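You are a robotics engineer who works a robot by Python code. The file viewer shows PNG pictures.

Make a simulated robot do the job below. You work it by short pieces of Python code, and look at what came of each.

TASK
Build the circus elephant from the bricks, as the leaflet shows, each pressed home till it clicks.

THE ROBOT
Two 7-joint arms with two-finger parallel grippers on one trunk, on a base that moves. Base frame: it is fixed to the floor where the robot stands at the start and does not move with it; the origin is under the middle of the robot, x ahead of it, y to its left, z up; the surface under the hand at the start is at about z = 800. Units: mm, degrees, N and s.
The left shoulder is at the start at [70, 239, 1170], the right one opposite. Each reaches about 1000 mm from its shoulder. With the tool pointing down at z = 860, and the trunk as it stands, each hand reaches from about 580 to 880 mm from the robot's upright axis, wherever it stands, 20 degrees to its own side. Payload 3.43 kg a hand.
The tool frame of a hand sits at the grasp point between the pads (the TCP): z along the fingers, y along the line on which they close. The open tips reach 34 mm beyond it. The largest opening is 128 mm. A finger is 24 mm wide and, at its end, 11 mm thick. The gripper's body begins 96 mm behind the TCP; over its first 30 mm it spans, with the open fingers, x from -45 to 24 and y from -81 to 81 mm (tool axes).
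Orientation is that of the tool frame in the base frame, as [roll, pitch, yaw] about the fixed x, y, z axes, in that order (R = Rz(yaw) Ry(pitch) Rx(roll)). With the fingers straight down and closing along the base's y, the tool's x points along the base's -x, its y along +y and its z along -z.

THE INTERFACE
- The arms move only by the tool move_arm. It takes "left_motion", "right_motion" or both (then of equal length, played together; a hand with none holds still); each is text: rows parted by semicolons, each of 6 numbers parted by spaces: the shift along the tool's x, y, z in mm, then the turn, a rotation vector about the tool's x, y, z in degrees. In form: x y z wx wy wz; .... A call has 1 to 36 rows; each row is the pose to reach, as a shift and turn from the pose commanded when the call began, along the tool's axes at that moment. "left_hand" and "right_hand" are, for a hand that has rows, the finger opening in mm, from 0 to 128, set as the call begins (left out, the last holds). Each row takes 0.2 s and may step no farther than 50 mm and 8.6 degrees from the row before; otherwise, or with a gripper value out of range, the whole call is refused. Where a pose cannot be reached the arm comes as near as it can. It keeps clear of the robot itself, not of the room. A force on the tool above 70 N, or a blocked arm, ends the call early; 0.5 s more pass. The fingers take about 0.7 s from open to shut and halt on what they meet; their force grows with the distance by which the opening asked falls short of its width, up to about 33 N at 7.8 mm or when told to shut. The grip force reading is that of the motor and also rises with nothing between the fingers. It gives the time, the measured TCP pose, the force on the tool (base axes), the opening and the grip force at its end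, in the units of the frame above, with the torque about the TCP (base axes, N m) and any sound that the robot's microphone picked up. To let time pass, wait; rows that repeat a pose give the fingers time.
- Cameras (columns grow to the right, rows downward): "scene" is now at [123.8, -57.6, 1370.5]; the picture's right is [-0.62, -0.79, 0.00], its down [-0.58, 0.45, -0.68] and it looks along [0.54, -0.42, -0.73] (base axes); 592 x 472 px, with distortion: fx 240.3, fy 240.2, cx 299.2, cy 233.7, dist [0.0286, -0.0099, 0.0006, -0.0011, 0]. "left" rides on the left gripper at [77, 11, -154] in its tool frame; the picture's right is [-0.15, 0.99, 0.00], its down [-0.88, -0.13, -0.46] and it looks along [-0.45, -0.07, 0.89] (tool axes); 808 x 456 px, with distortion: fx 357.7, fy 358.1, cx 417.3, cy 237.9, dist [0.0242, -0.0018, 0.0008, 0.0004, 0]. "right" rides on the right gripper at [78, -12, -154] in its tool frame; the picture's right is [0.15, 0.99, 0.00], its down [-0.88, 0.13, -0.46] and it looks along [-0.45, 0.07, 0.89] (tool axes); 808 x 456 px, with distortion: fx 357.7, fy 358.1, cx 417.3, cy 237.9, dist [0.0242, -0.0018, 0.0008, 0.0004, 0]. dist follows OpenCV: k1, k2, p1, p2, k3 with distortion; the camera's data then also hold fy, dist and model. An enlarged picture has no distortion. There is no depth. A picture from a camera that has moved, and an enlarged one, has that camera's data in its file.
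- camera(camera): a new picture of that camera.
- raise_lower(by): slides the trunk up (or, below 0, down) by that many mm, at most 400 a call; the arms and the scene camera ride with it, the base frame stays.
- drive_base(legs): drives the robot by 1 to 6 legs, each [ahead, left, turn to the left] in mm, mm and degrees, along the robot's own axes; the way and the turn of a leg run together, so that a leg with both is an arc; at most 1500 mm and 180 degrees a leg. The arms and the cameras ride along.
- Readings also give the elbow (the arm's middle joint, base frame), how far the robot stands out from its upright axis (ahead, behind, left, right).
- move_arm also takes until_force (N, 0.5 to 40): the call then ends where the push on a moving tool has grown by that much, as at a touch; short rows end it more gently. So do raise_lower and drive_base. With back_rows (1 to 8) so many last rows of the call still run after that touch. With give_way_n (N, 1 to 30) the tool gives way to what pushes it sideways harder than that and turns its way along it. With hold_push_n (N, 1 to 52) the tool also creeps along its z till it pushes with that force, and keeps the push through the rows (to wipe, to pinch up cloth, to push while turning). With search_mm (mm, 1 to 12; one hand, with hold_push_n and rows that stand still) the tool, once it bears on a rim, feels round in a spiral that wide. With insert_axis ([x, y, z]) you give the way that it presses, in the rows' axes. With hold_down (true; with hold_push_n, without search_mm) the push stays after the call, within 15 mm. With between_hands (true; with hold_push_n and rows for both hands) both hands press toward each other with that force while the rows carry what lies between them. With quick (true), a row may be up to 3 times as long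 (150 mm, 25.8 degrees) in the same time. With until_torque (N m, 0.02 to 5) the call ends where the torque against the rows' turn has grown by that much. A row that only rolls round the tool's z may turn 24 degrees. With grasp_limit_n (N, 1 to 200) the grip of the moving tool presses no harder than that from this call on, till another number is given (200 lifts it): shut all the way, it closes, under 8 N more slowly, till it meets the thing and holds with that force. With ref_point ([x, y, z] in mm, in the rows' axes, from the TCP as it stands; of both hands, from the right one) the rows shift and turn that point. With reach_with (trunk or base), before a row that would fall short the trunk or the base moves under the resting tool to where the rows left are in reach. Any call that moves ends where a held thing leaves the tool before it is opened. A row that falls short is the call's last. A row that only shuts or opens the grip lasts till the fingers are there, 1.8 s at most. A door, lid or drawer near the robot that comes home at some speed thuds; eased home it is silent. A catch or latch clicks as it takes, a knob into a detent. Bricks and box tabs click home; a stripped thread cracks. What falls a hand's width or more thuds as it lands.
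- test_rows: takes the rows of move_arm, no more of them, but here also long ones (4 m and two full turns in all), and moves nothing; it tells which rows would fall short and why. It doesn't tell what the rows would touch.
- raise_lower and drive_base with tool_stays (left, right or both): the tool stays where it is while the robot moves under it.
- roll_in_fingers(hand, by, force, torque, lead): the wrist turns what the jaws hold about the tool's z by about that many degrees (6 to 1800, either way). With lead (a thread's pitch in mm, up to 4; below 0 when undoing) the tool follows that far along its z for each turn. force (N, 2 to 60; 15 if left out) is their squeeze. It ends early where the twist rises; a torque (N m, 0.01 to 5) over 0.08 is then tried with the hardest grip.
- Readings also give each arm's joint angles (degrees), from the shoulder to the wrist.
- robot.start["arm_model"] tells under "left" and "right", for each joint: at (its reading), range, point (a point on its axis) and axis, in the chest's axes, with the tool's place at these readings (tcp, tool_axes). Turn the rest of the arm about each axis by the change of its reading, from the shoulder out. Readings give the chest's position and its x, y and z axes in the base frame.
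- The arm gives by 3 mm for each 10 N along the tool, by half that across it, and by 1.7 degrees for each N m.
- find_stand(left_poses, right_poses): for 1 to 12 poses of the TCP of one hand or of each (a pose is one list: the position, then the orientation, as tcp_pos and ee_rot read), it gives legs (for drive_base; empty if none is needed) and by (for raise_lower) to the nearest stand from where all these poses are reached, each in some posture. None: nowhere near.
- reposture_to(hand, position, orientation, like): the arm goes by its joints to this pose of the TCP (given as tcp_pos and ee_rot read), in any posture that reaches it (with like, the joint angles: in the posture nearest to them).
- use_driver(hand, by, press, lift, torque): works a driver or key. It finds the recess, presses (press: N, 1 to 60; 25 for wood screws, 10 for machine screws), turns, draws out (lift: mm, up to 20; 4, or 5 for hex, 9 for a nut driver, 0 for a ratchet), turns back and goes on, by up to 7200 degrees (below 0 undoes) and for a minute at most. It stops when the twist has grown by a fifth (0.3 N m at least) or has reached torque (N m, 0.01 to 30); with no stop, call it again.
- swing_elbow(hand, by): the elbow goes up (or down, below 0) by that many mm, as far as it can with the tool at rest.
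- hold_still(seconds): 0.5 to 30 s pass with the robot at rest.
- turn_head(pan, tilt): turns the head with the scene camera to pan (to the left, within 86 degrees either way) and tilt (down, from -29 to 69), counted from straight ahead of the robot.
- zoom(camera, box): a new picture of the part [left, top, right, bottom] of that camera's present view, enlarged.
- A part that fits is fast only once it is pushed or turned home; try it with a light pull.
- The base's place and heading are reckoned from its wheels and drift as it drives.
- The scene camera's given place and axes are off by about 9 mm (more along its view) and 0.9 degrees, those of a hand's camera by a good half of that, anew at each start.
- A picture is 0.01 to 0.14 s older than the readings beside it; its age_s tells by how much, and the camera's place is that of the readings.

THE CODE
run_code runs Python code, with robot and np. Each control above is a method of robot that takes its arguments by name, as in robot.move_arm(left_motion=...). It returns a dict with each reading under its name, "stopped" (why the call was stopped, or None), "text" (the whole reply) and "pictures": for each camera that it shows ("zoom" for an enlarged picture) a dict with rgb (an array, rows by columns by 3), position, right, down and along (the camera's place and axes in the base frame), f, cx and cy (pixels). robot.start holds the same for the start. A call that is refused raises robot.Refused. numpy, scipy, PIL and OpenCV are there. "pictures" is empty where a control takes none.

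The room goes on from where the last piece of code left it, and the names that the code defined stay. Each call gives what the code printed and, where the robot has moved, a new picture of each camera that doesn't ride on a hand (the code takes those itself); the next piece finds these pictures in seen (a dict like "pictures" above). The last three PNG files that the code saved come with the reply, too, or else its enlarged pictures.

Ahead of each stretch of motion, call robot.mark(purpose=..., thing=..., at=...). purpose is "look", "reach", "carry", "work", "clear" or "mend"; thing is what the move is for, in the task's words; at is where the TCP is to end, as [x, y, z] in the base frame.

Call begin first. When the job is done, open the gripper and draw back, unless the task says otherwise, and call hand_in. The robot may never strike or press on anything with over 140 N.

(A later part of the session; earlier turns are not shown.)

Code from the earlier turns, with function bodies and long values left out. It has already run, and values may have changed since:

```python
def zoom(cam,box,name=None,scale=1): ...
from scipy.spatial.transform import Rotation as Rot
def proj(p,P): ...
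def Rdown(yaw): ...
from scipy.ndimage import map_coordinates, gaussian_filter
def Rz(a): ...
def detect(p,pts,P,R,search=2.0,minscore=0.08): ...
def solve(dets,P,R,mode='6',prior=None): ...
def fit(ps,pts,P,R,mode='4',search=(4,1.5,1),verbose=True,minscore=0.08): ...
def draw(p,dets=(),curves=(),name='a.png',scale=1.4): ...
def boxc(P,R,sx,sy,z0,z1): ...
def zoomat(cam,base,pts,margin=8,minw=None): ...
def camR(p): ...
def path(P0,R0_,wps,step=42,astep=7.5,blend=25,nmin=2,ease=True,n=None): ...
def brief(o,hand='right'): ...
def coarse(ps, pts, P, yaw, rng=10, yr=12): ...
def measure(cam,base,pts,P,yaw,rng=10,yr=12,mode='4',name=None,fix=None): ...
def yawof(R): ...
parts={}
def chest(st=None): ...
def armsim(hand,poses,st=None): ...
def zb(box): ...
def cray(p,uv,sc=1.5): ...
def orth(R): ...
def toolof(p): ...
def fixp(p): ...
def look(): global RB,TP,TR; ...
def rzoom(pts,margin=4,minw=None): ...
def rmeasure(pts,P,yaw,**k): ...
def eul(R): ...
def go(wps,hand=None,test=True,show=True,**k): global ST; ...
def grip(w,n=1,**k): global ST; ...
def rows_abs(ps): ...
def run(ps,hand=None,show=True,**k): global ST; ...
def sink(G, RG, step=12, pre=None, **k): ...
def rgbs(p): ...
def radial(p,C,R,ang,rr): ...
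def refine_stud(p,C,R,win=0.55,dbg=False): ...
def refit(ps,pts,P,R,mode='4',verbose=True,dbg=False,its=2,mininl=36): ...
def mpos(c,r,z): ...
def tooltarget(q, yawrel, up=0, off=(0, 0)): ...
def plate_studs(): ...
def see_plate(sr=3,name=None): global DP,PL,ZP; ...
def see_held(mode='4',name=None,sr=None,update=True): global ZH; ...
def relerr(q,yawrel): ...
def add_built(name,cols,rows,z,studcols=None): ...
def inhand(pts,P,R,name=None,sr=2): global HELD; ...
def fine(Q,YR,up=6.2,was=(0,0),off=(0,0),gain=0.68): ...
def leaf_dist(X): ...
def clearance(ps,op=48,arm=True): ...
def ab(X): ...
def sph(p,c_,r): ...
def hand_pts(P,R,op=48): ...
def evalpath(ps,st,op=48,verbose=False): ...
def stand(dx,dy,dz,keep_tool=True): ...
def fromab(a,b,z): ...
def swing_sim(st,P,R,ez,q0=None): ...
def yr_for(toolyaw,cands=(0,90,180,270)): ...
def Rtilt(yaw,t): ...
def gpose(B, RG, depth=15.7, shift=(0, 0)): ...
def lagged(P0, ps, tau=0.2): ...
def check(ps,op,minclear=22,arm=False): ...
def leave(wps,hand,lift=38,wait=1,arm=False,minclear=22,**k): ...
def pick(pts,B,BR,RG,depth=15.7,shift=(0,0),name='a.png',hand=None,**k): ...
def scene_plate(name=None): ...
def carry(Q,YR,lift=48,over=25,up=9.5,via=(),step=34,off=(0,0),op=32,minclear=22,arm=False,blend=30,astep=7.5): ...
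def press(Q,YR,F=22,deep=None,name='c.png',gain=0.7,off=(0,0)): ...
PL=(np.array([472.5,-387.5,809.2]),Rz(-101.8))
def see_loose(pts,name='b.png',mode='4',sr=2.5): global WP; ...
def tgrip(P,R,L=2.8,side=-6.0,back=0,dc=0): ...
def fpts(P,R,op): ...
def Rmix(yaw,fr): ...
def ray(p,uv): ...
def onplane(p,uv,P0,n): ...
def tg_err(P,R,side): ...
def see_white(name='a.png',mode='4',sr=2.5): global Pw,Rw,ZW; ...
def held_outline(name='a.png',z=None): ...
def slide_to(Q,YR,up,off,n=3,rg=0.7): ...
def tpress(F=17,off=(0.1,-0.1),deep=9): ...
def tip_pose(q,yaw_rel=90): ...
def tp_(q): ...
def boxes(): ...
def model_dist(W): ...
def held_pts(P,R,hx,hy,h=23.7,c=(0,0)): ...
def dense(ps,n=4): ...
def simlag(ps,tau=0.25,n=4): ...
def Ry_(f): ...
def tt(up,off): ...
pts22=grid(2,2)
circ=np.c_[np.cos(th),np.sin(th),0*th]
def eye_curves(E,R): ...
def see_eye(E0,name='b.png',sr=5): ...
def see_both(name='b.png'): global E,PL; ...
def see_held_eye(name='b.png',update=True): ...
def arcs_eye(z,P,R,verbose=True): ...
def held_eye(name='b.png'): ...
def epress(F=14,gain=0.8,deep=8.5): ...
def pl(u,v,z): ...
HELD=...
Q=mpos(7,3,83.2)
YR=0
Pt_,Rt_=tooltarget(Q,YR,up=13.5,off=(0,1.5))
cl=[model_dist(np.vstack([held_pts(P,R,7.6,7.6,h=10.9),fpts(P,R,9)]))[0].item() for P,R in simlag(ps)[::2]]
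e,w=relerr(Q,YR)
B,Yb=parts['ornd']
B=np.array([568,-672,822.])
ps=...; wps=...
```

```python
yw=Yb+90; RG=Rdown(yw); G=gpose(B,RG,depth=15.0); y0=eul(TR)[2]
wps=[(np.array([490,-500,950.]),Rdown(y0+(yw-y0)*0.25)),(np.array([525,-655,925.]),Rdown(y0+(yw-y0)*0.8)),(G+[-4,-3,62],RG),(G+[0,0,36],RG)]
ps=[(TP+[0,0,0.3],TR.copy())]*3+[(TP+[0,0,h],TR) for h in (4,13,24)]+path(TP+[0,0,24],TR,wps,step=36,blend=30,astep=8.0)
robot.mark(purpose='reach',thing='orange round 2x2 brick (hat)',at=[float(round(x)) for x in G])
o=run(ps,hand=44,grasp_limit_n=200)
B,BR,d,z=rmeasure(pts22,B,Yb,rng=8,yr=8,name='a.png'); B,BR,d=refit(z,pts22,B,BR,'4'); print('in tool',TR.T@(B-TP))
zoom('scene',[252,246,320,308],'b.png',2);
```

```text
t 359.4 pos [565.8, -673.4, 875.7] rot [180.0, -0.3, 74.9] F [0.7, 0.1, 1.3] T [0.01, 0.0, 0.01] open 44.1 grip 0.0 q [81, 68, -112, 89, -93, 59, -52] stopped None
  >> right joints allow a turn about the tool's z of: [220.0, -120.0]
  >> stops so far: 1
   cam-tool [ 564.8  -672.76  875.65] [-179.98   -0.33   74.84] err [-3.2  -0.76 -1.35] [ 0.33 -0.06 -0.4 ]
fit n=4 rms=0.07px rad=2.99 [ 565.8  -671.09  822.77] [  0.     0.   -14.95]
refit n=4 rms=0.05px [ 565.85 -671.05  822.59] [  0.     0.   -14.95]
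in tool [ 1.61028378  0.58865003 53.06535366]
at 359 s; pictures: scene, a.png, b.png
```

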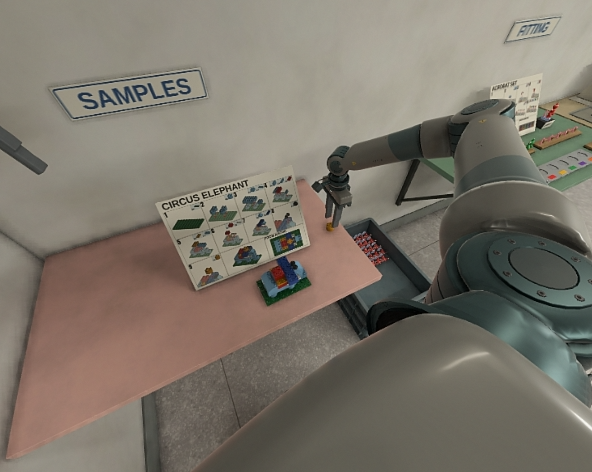

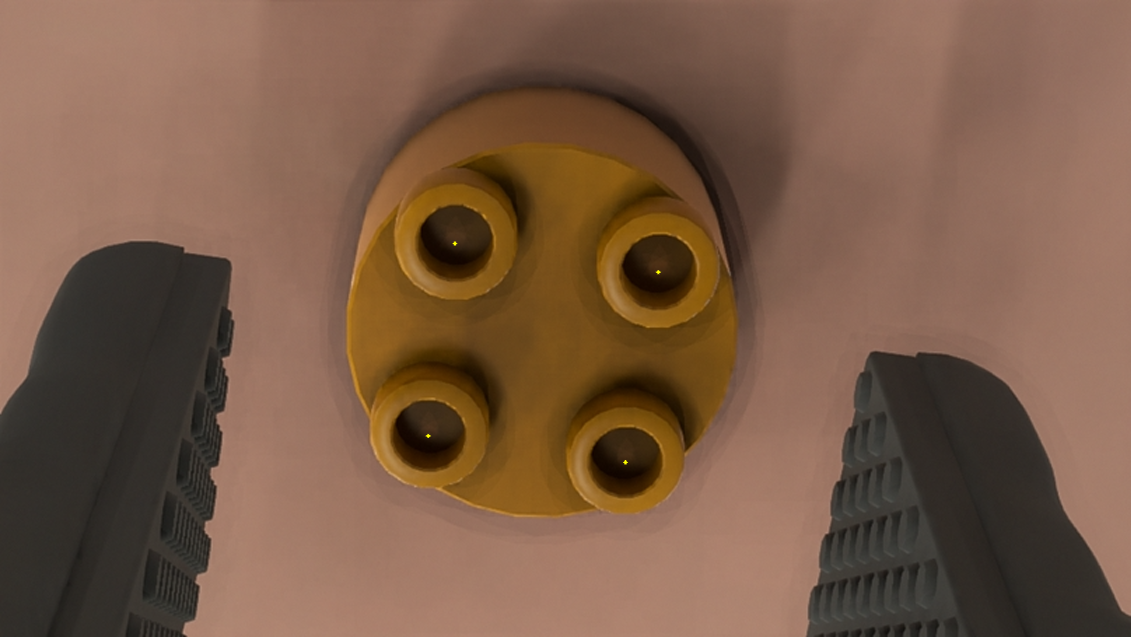

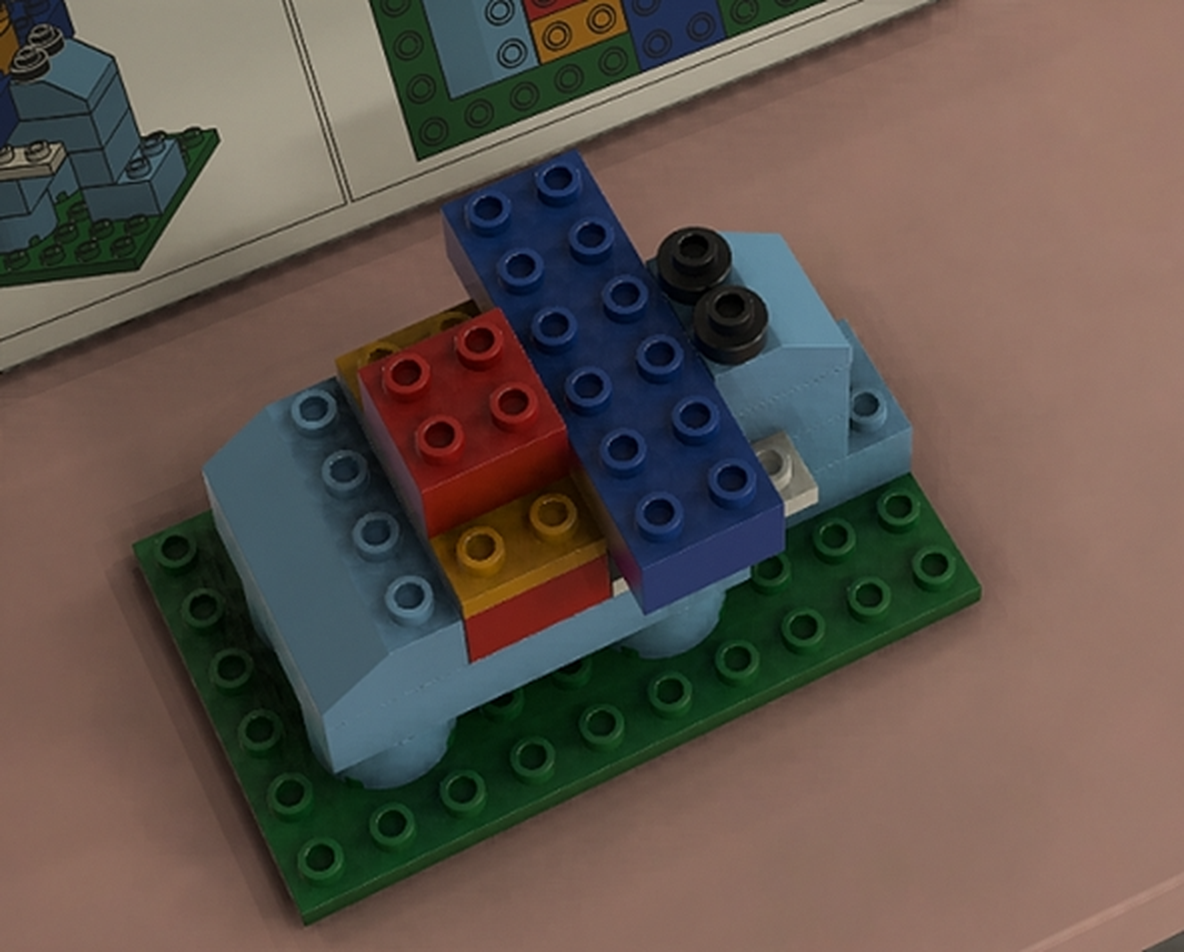

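```python
RG=Rdown(eul(BR)[2]+90)
pick(pts22,B,BR,RG,depth=14.5,name='a.png')
Q=mpos(5.5,2.5,96.0); YR=yr_for(79); print(YR,eul(tooltarget(Q,YR)[1]),tooltarget(Q,YR)[0])
Pt_,Rt_=tooltarget(Q,YR,up=17,off=(1.5,0))
wps=[(TP+[-6,-2,50],TR),(np.array([520,-630,940.]),Rt_),tooltarget(Q,YR,up=36,off=(90,0)),tooltarget(Q,YR,up=32,off=(6,0)),(Pt_,Rt_)]
ps=[(TP+[0,0,h],TR) for h in (6,20)]+path(TP+[0,0,20],TR,wps,step=32,blend=25)
cl=[model_dist(np.vstack([held_pts(P,R,16,16),fpts(P,R,31)]))[0].item() for P,R in simlag(ps)[::2]]; print(cl)
check(ps,31,26,arm=True)
```

```text
t 360.9 pos [566.8, -673.5, 841.1] rot [-179.6, 0.0, 75.4] F [0.4, -0.5, -0.5] T [-0.01, 0.01, 0.0] open 44.1 grip 0.0 q [78, 65, -115, 86, -93, 55, -53] stopped None
  >> right joints allow a turn about the tool's z of: [220.0, -120.0]
  >> stops so far: 1
   cam-tool [ 565.87 -671.05  840.36] [-1.797e+02  1.000e-02  7.540e+01] err [ 0.02 -0.   -1.74] [0.07 0.3  0.35]
t 361.5 pos [566.9, -674.0, 841.4] rot [-179.6, 0.0, 75.4] F [1.0, 0.5, -0.3] T [0.0, -0.01, -0.02] open 29.9 grip 32.4 q [78, 65, -115, 86, -93, 55, -53] stopped None
  >> right joints allow a turn about the tool's z of: [220.0, -120.0]
  >> stops so far: 1
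held n=4 [ 0.59 -0.32 18.83] [179.98   0.43  90.27]
90 [-1.7951e+02  5.0000e-02  7.9960e+01] [ 481.00174955 -398.19640185  924.63302768]
[198.6, 198.6, 198.6, 198.6, 198.6, 198.6, 198.0, 195.9, 192.7, 187.6, 181.5, 174.6, 167.1, 158.5, 149.3, 138.2, 125.3, 112.4, 99.7, 87.5, 75.8, 64.4, 53.2, 42.5, 33.6, 28.9, 22.5, 20.7, 18.7, 15.7, 12.5, 10.4, 9.0, 8.0, 7.4, 7.0]
rows 15 leaflet clearance 53 forearm 107 wall 270
at 362 s; pictures: scene, a.png
```

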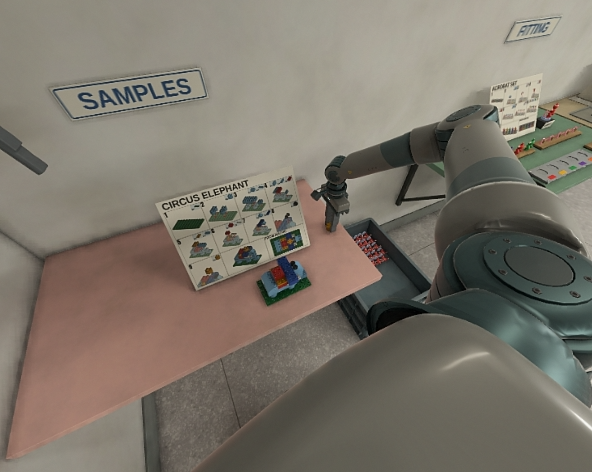

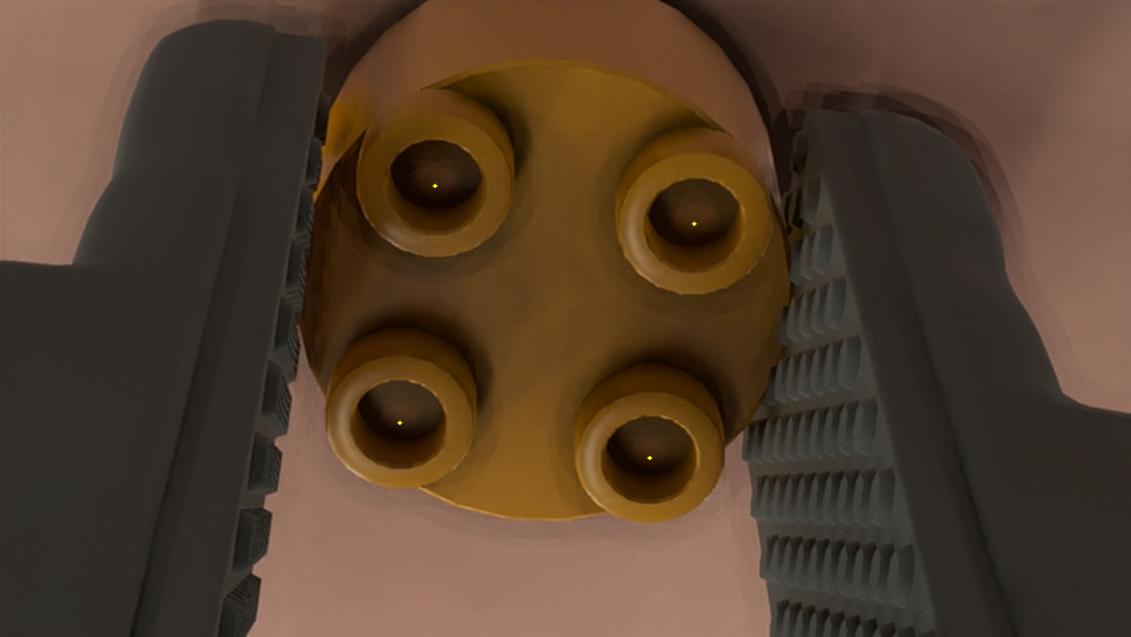

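```python
robot.mark(purpose='carry',thing='orange round 2x2 brick (hat)',at=[float(round(x)) for x in tooltarget(Q,YR)[0]])
o=run(ps)
see_plate(sr=5,name='a.png'); see_held(name='b.png'); relerr(Q,YR)
```

```text
t 365.1 pos [480.9, -401.8, 941.0] rot [-179.6, 0.0, 79.7] F [0.5, 0.6, -0.3] T [-0.04, -0.01, -0.01] open 29.9 grip 33.2 q [85, 54, -112, 127, -108, 72, -3] stopped None
  >> right joints allow a turn about the tool's z of: [180.0, -170.0]
  >> stops so far: 1
   cam-tool [ 478.73 -398.28  939.88] [-1.7959e+02  3.0000e-02  7.9720e+01] err [-2.02  1.38 -1.76] [ 0.   -0.08 -0.25]
refit n=28 rms=0.26px [ 479.46 -380.89  809.5 ] [  -0.12   -0.25 -100.4 ]
held n=4 in tool [ 0.6  -0.29 18.93] moved [0.01 0.04 0.1 ] [0.   0.   0.04]
brick vs seat [ 1.13  1.76 15.38] deg [ 0.15  0.21 -0.19]
at 365 s; pictures: scene, a.png, b.png
```

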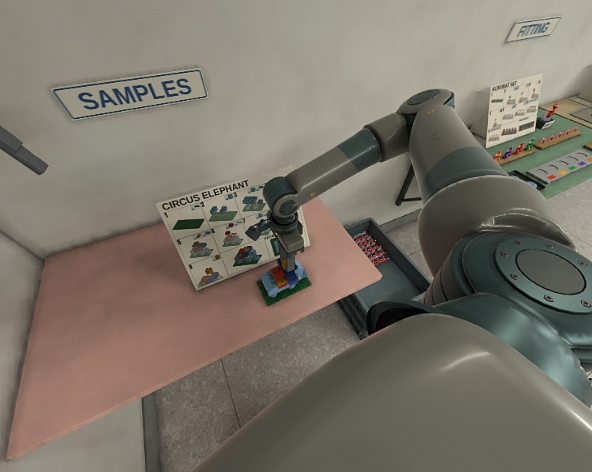

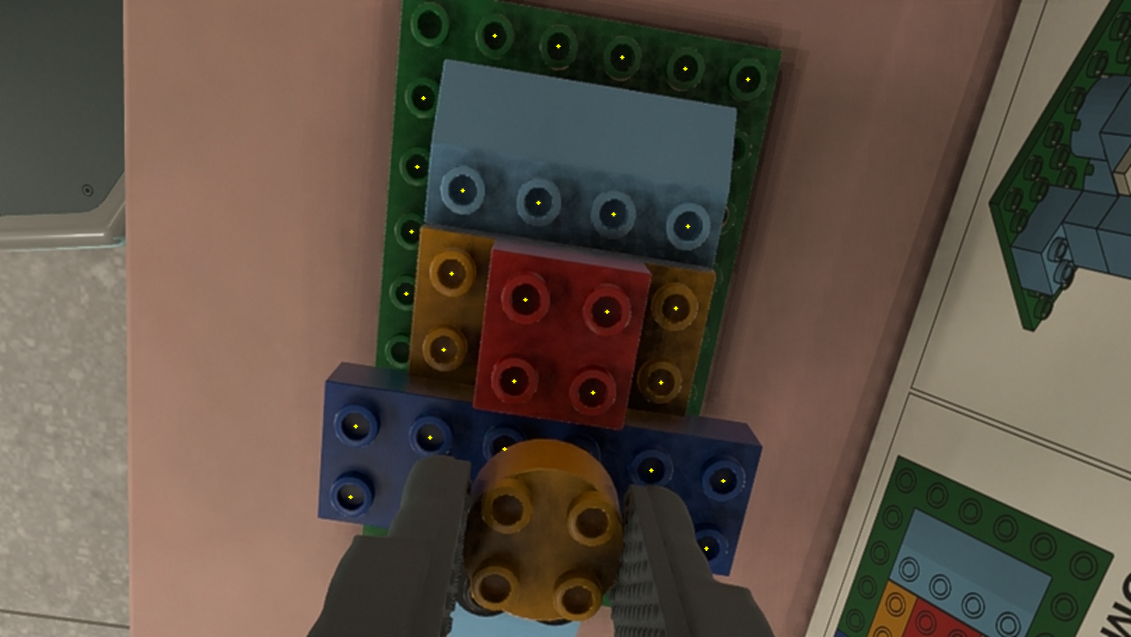

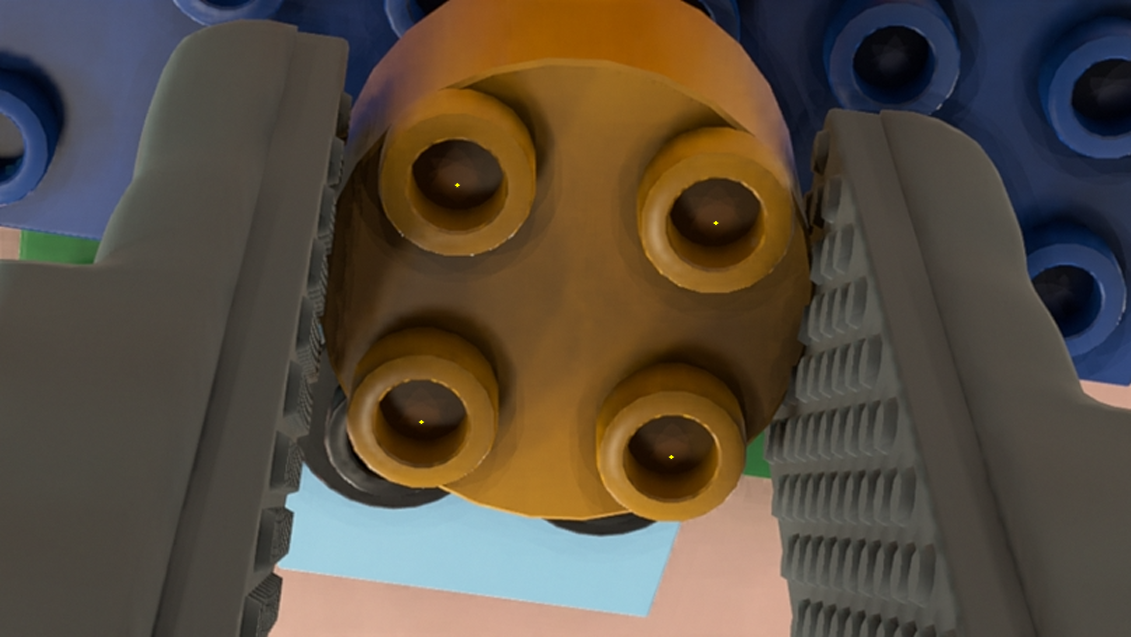

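```python
slide_to(Q,YR,9.0,(0.8,0.3),rg=0.5)
see_plate(); see_held(); e,w=relerr(Q,YR)
if np.hypot(e[0]-0.4,e[1])<1.5 and e[2]>6.6:
    robot.mark(purpose='work',thing='hat: press home',at=[float(round(x)) for x in tooltarget(Q,YR)[0]])
    print(press(Q,YR,F=22,gain=0.8,off=(0.4,0)))
```

```text
t 366.1 pos [479.8, -399.4, 934.2] rot [-179.6, 0.0, 79.7] F [0.0, -1.0, -1.1] T [0.0, 0.01, 0.02] open 29.9 grip 33.0 q [84, 54, -112, 126, -109, 71, -3] stopped None
  >> right joints allow a turn about the tool's z of: [180.0, -170.0]
  >> stops so far: 1
   cam-tool [ 478.96 -397.5   934.29] [-179.64    0.18   79.78] err [1.6  0.18 0.78] [-0.07 -0.11 -0.03]
refit n=26 rms=0.24px [ 480.01 -381.35  809.78] [ 1.0000e-02 -4.0000e-01 -1.0035e+02]
held n=4 in tool [ 0.65 -0.29 18.83] moved [ 0.04  0.   -0.11] [0.   0.   0.01]
brick vs seat [0.21 1.48 9.57] deg [ 0.06  0.2  -0.18]
brick vs seat [0.21 1.48 9.57] deg [ 0.06  0.2  -0.18]
t 368.2 pos [480.6, -398.5, 929.0] rot [-179.4, 0.6, 80.3] F [-1.6, -0.5, 3.8] T [-0.05, 0.06, 0.0] open 30.2 grip 33.0 q [84, 53, -112, 126, -109, 72, -4] stopped stopped in row 8 (right hand): the force on the tool changed by as much as was asked; the commanded pose now lies on the row's line, as far along as the tool got
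  >> right joints allow a turn about the tool's z of: [180.0, -170.0]
  >> stops so far: 1
  >> stopped in row 8 (right hand): the force on the tool changed by as much as was asked; the commanded pose now lies on the row's line, as far along as the tool got
   cam-tool [ 478.52 -398.13  928.42] [-179.34    0.53   80.3 ] err [ 0.75 -0.58 17.7 ] [-0.16  0.28  0.39]
refit n=25 rms=0.24px [ 480.32 -382.39  809.27] [-6.0000e-02 -3.2000e-01 -1.0036e+02]
held n=4 in tool [-1.64 -0.2  20.68] moved [-2.29  0.08  1.85] [0.01 0.01 0.89]
brick vs seat [2.2  0.54 2.39] deg [-0.17 -0.23 -0.54]
False
at 368 s; pictures: scene, c.png
```

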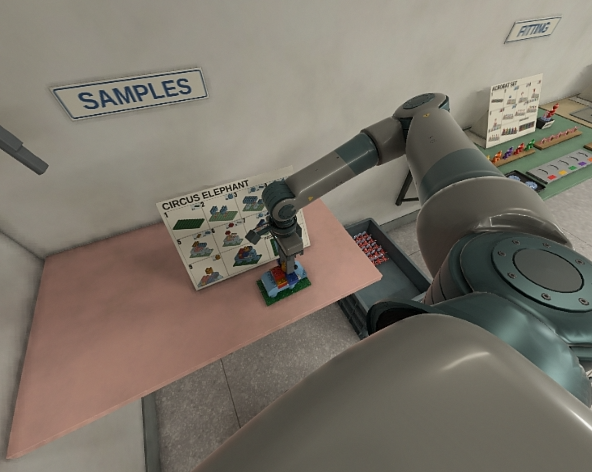

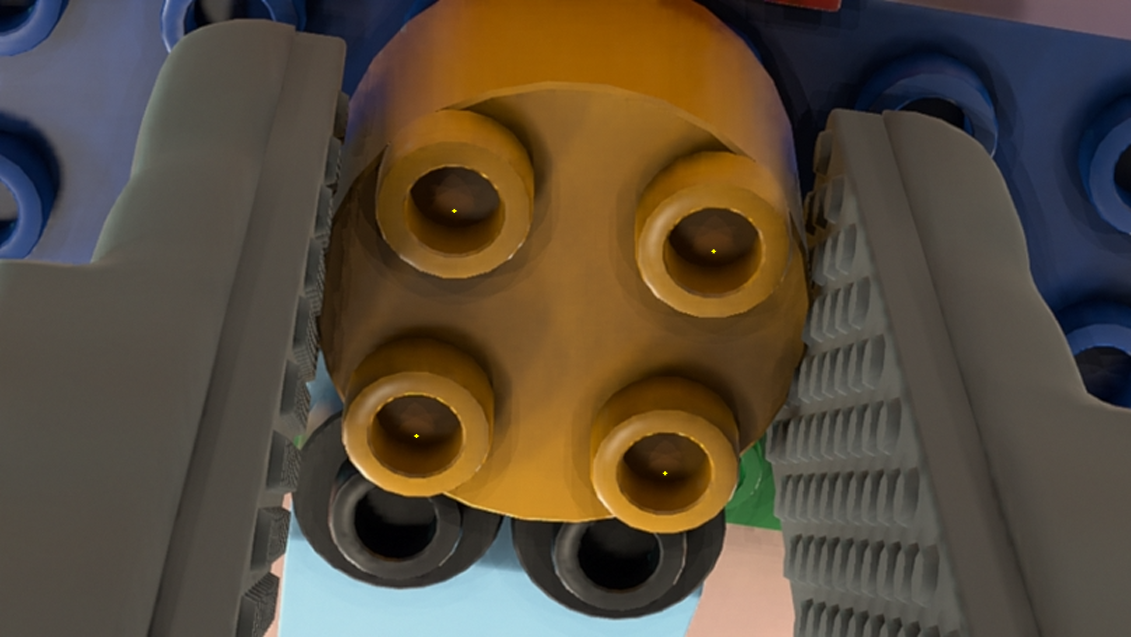

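```python
see_held(mode='6',name='a.png',sr=1.5); relerr(Q,YR)
z=rzoom(PL[0]+np.array([mpos(4,1,80),mpos(7.5,4,80),mpos(4,4,96),mpos(7.5,1,96)])@PL[1].T,6)
P=TP+TR@HELD['P']; R=TR@HELD['R']
draw(z,[],[P+(circ*15.7+[0,0,-4.5])@R.T,P+(circ*15.7+[0,0,-23.7])@R.T],name='b.png')
zoom('scene',[268,252,312,288],'c.png',2);
for nm,q in (('-u bottom',[-15.7,0,-23.7]),('+u bottom',[15.7,0,-23.7]),('centre bottom',[0,0,-23.7])):
    print(nm,np.round(PL[1].T@(P+R@Rz(-YR)@np.array(q)-PL[0]),2))
```

```text
held n=4 in tool [-0.69 -0.36 18.68] moved [ 0.96 -0.16 -2.  ] [ 0.47  5.25 -0.12]
brick vs seat [1.24 0.39 4.39] deg [-0.72  5.02 -0.47]
-u bottom [-0.47  0.23 78.15]
+u bottom [ 3.080e+01 -4.000e-02  7.541e+01]
centre bottom [15.17  0.1  76.78]
at 368 s; pictures: a.png, b.png, c.png
```

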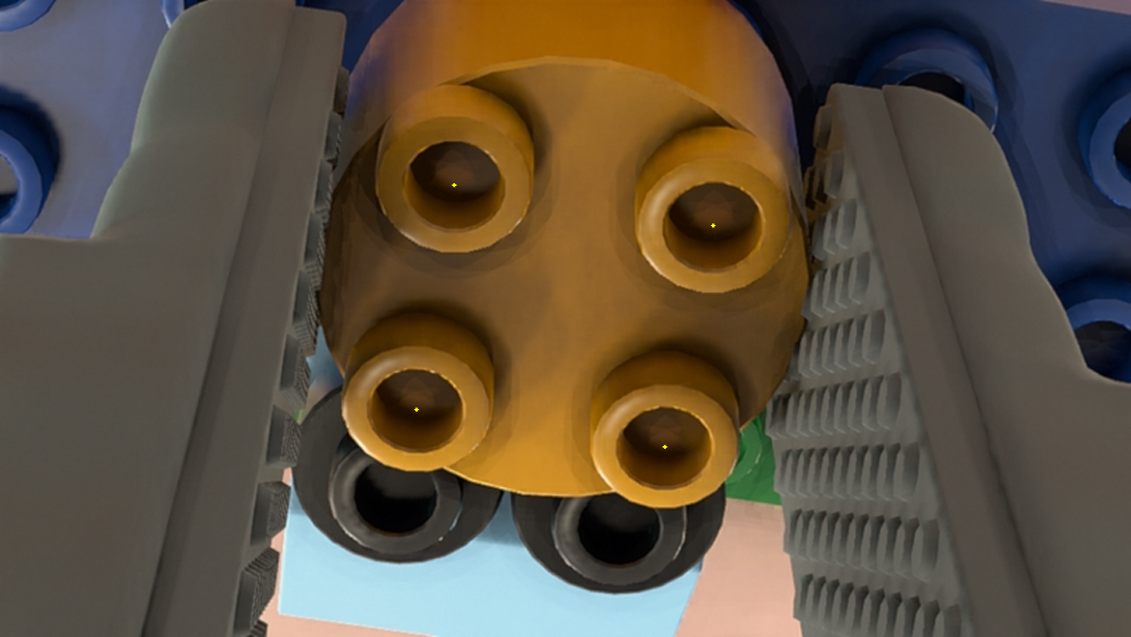

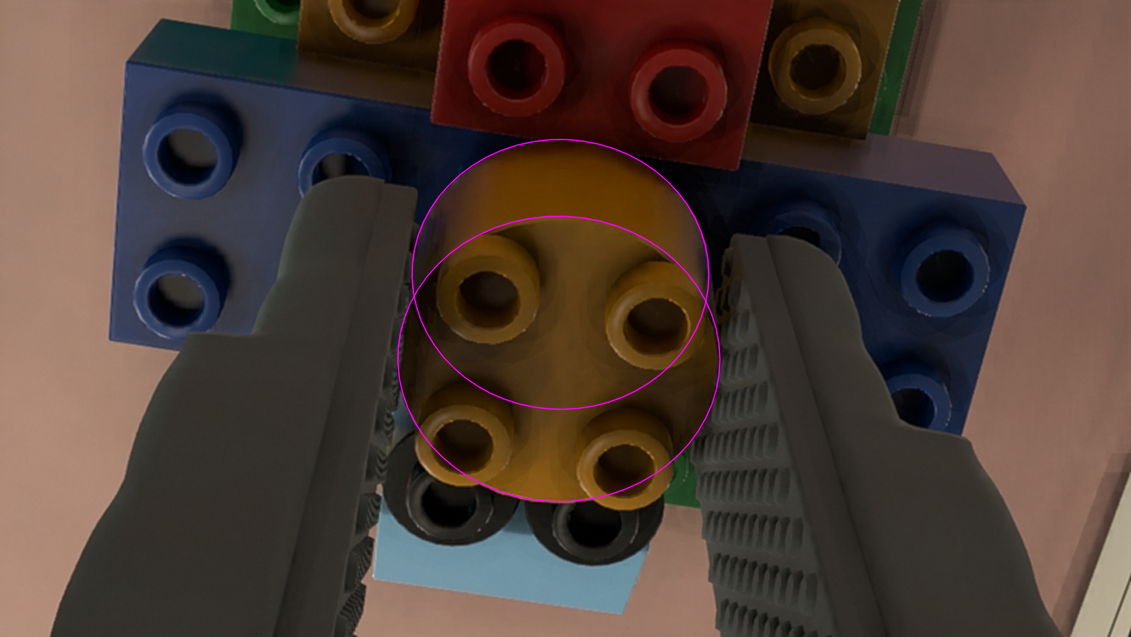

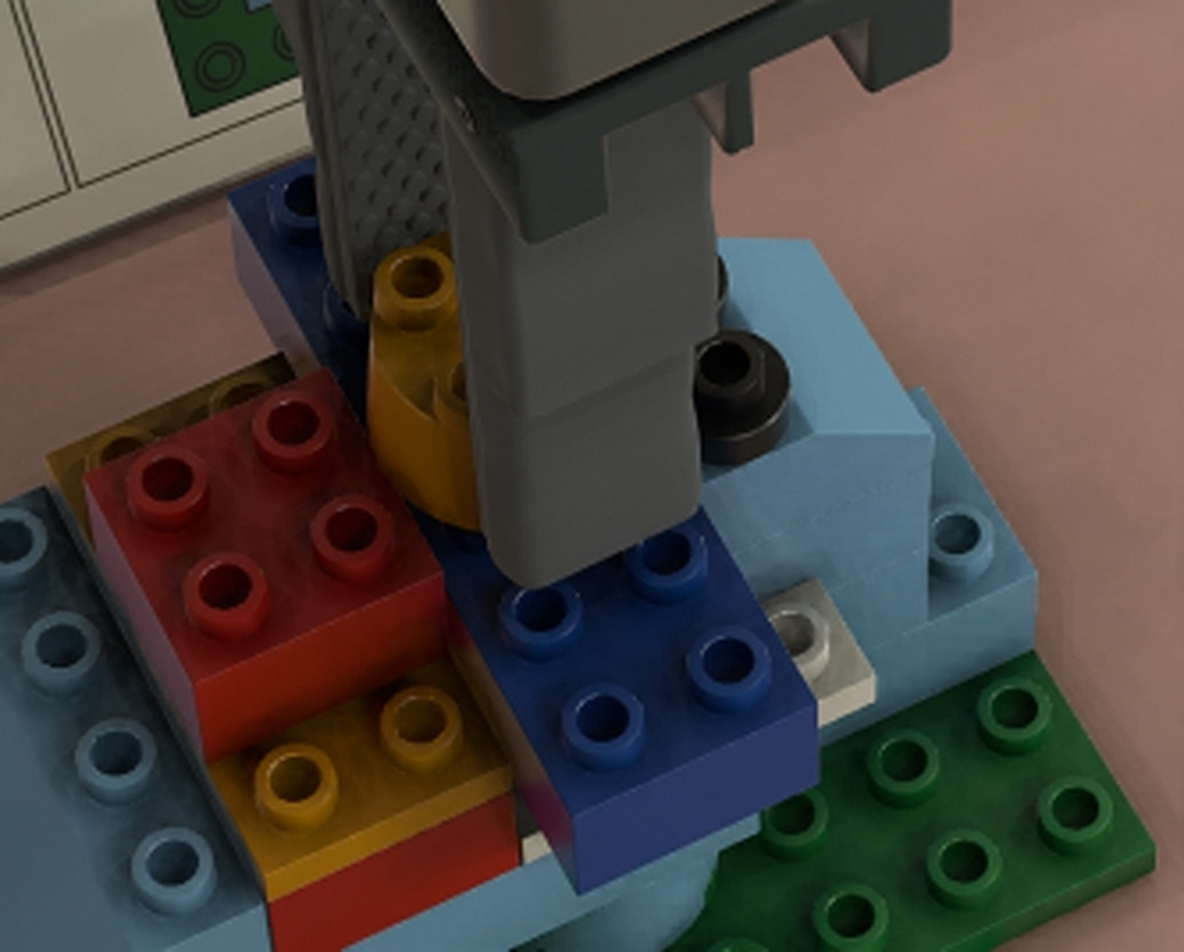

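```python
robot.mark(purpose='mend',thing='hat: level it and clear the red 2x2 edge',at=[float(round(x)) for x in tooltarget(Q,YR,up=8.5,off=(0.9,0))[0]])
Pq_,Rq_=tooltarget(Q,YR); wv=Rot.from_matrix(Rq_@TR.T).as_rotvec()
def tt(up,off,f):
    Rm=Rot.from_rotvec(wv*f).as_matrix()@TR
    return PL[0]+PL[1]@(Q+[off[0],off[1],up])-Rm@HELD['P'],Rm
o=run([tt(7.0,(1.3,0.35),0.1),tt(9.3,(1.2,0.2),0.6),tt(9.3,(1.0,0.1),1.0)])
see_plate(); see_held(mode='6',sr=1.5); relerr(Q,YR)
def hat_edges(name='b.png'):
    P=TP+TR@HELD['P']; R=TR@HELD['R']; Rl=R@Rz(-YR)
    z=rzoom(P+np.array([[x,y,h] for x in (-17,17) for y in (-17,17) for h in (0,-24)])@Rl.T,2); g=z['rgb'].astype(float); out=[]
    for nm,h,sg in (('top -u',-4.5,-1),('bottom -u',-23.7,-1),('top +u',-4.5,1)):
        dx=np.arange(-1.2,1.21,0.03); ang=np.radians(np.linspace(-20,20,31)); prof=[]
        for d_ in dx:
            W=P+np.c_[sg*15.7*np.cos(ang)+d_,15.7*np.sin(ang),h+0*ang]@Rl.T; uv=proj(z,W)
            prof.append([map_coordinates(g[...,c],[uv[:,1],uv[:,0]],order=1).mean() for c in range(3)])
        gr=np.linalg.norm(np.gradient(gaussian_filter(np.array(prof),(2,0),mode='nearest'),axis=0),axis=1)
        out.append((nm,round(float(dx[gr.argmax()]),2),round(float(gr.max()),1)))
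    print(out); draw(z,[],[P+(circ*15.7+[0,0,-4.5])@R.T,P+(circ*15.7+[0,0,-23.7])@R.T],name=name); draw(z,[],name='c.png'); return out
hat_edges();
```

```text
t 369.4 pos [479.0, -397.2, 934.8] rot [179.6, 5.6, 80.6] F [0.1, -0.4, 0.1] T [0.0, -0.01, 0.01] open 30.2 grip 33.3 q [84, 50, -112, 126, -110, 77, 0] stopped None
  >> right joints allow a turn about the tool's z of: [180.0, -180.0]
  >> stops so far: 1
   cam-tool [ 477.54 -394.87  933.68] [179.61   5.55  80.75] err [-0.81  1.3   0.49] [-0.06 -0.41  0.05]
refit n=26 rms=0.23px [ 480.17 -381.58  810.23] [-6.0000e-02 -3.0000e-01 -1.0036e+02]
held n=4 in tool [-0.66 -0.37 18.6 ] moved [ 0.03 -0.01 -0.08] [-0.03  0.03 -0.01]
brick vs seat [ 0.56 -0.51  8.91] deg [0.44 0.03 0.05]
[('top -u', 0.0, 4.4), ('bottom -u', 0.15, 14.3), ('top +u', 0.15, 15.0)]
at 369 s; pictures: scene, b.png, c.png
```

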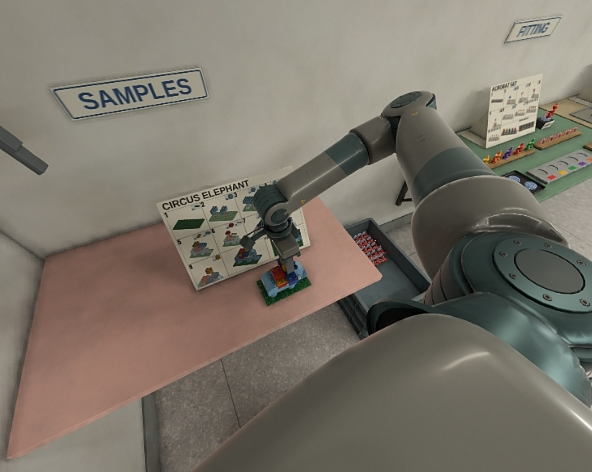

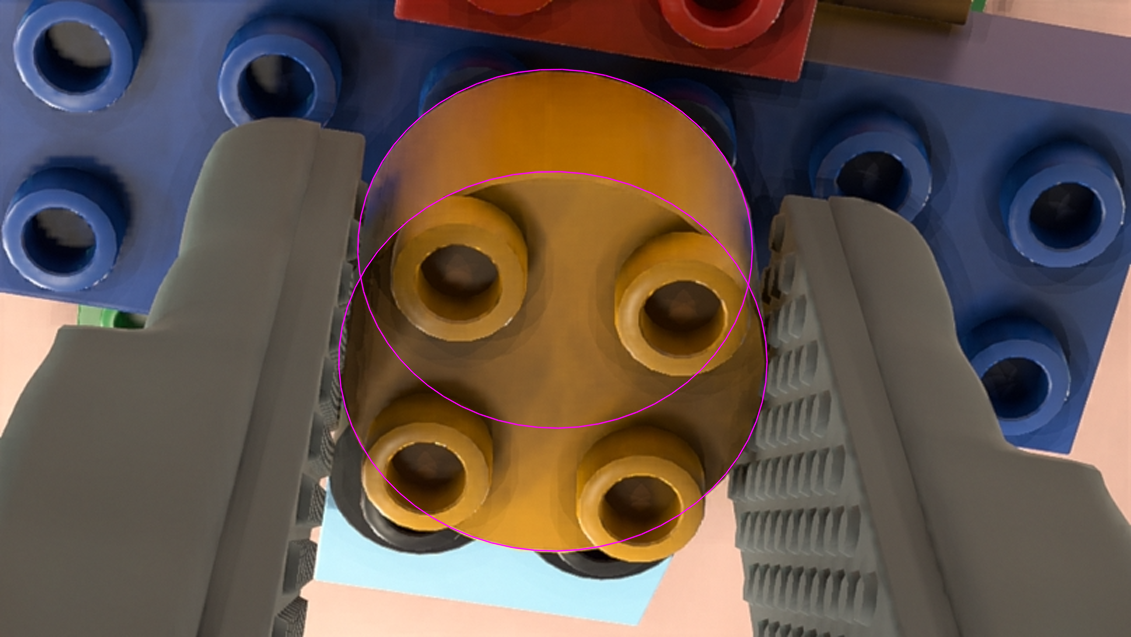

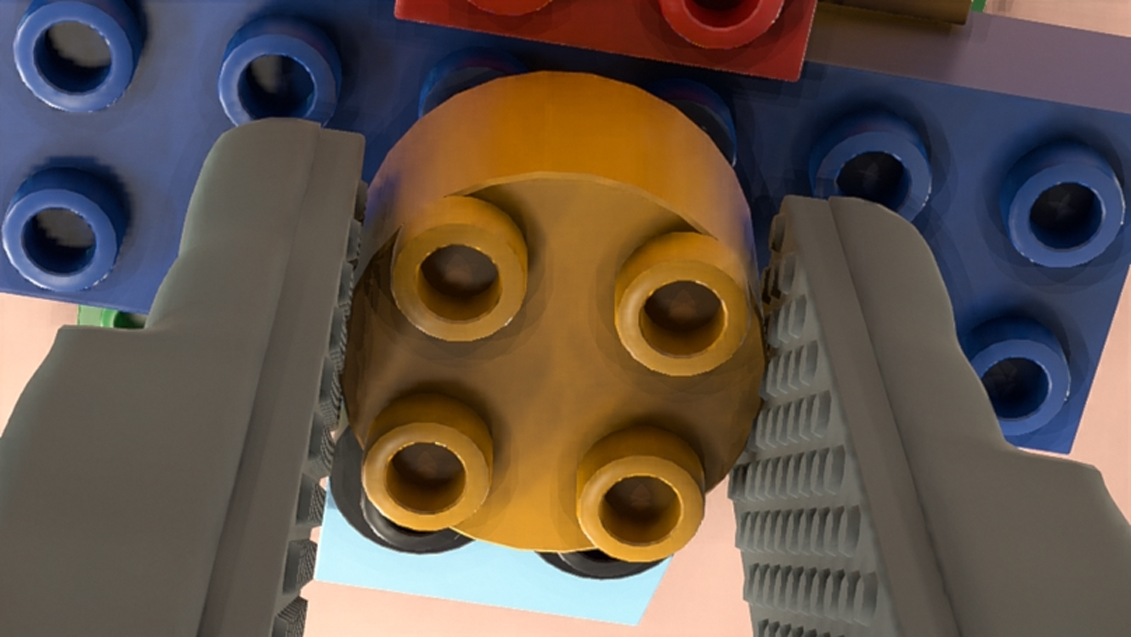

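```python
Rm=TR.copy()
def t2(up,off): return PL[0]+PL[1]@(Q+[off[0],off[1],up])-Rm@HELD['P'],Rm
o=run([t2(8.3,(1.1,-0.2)),t2(6.8,(1.1,-0.15)),t2(5.3,(1.0,-0.15))],until_force=3)
see_plate(); see_held(sr=1.5); relerr(Q,YR); hat_edges();
```

```text
t 370.4 pos [478.8, -396.4, 928.4] rot [179.6, 5.6, 80.6] F [-0.6, 0.3, -0.4] T [0.03, 0.03, 0.01] open 30.2 grip 33.2 q [84, 50, -112, 126, -111, 77, 0] stopped None
  >> right joints allow a turn about the tool's z of: [180.0, -180.0]
  >> stops so far: 1
   cam-tool [ 477.35 -395.5   929.2 ] [179.63   5.56  80.8 ] err [-0.45 -0.12 -0.87] [-0.01  0.03  0.05]
refit n=24 rms=0.25px [ 480.34 -381.96  809.42] [-5.0000e-02 -3.3000e-01 -1.0033e+02]
held n=4 in tool [-0.65 -0.36 18.6 ] moved [0. 0. 0.] [-0.  0. -0.]
brick vs seat [ 0.91 -0.81  5.23] deg [0.41 0.04 0.08]
[('top -u', 0.03, 5.1), ('bottom -u', 0.18, 6.6), ('top +u', 0.15, 23.4)]
at 370 s; pictures: scene, b.png, c.png
```

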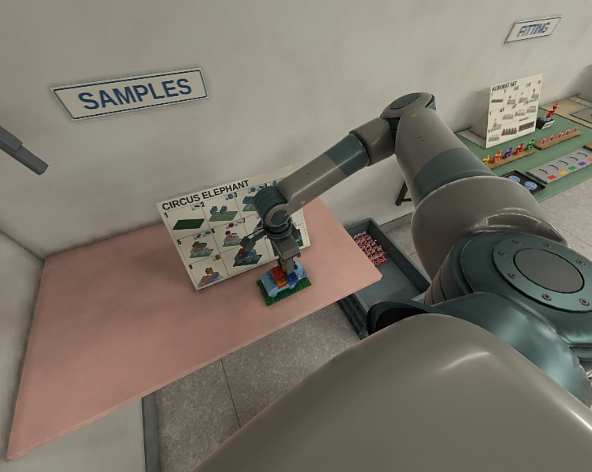

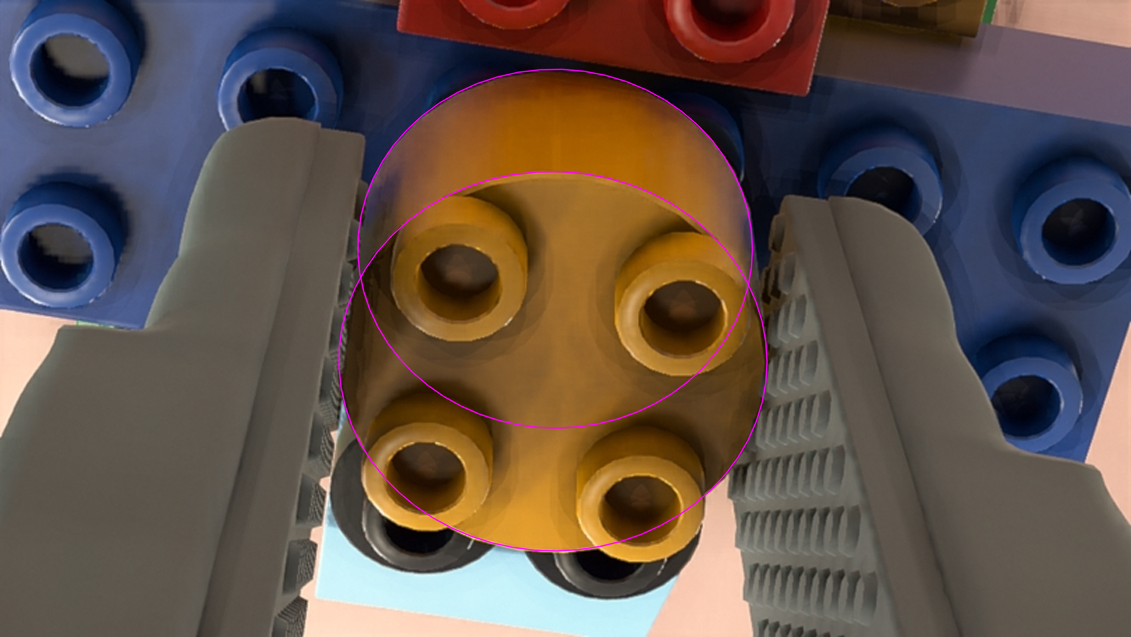

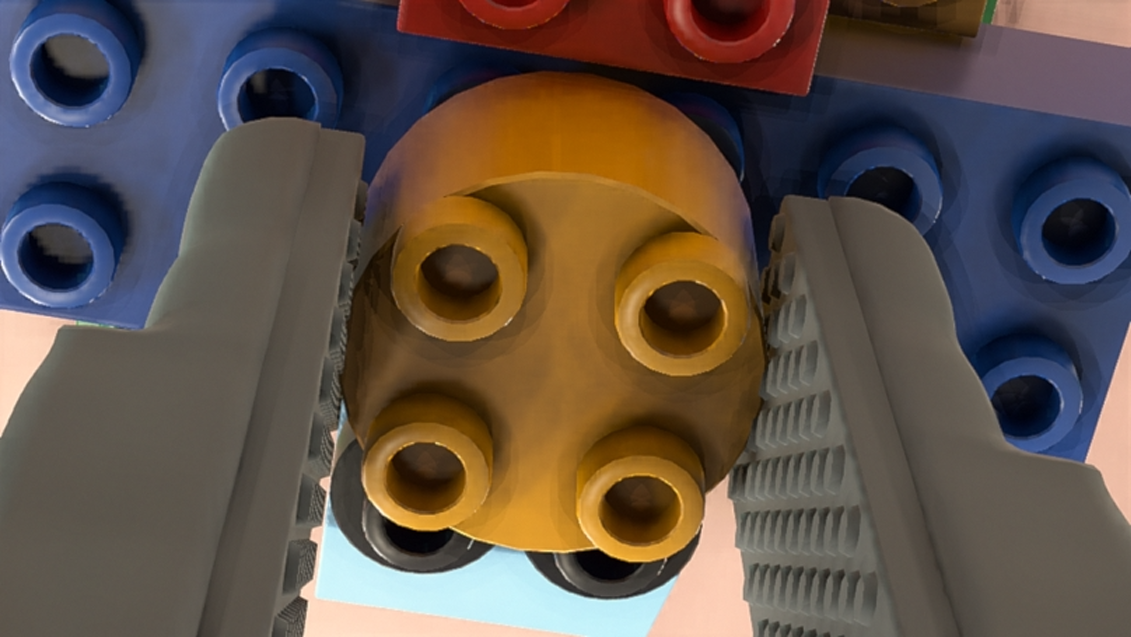

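```python
robot.mark(purpose='work',thing='hat: press home',at=[float(round(x)) for x in tooltarget(Q,YR)[0]])
Rm=TR.copy()
o=run([t2(5.2,(0.15,-0.05)),t2(4.9,(0.15,-0.05))]+[t2(up,(0.15,-0.05)) for up in np.arange(3.0,-14.6,-2.5)],until_force=22)
see_plate(); see_held(mode='6',sr=1.5); relerr(Q,YR); hat_edges();
```

```text
t 373.0 pos [480.7, -395.7, 923.1] rot [179.5, 5.8, 80.8] F [0.6, -0.2, 1.0] T [-0.03, -0.01, 0.0] open 30.2 grip 33.3 q [83, 49, -112, 126, -111, 77, 0] stopped stopped in row 10 (right hand): the force on the tool changed by as much as was asked; the commanded pose now lies on the row's line, as far along as the tool got
  >> right joints allow a turn about the tool's z of: [180.0, -180.0]
  >> heard: click
  >> stops so far: 1
  >> stopped in row 10 (right hand): the force on the tool changed by as much as was asked; the commanded pose now lies on the row's line, as far along as the tool got
   cam-tool [ 479.65 -394.44  923.92] [179.47   5.87  80.87] err [ 1.46  0.56 14.45] [-0.32 -0.11  0.08]
refit n=23 rms=0.26px [ 481.87 -381.38  810.15] [-5.0000e-02 -3.8000e-01 -1.0028e+02]
held n=4 in tool [-0.65 -0.29 18.46] moved [ 0.    0.07 -0.15] [ 0.43 -0.01 -0.04]
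brick vs seat [ 0.41 -0.   -0.63] deg [ 0.13 -0.23  0.1 ]
[('top -u', 0.03, 7.4), ('bottom -u', 1.08, 0.8), ('top +u', 0.15, 28.8)]
at 373 s; pictures: scene, b.png, c.png
```

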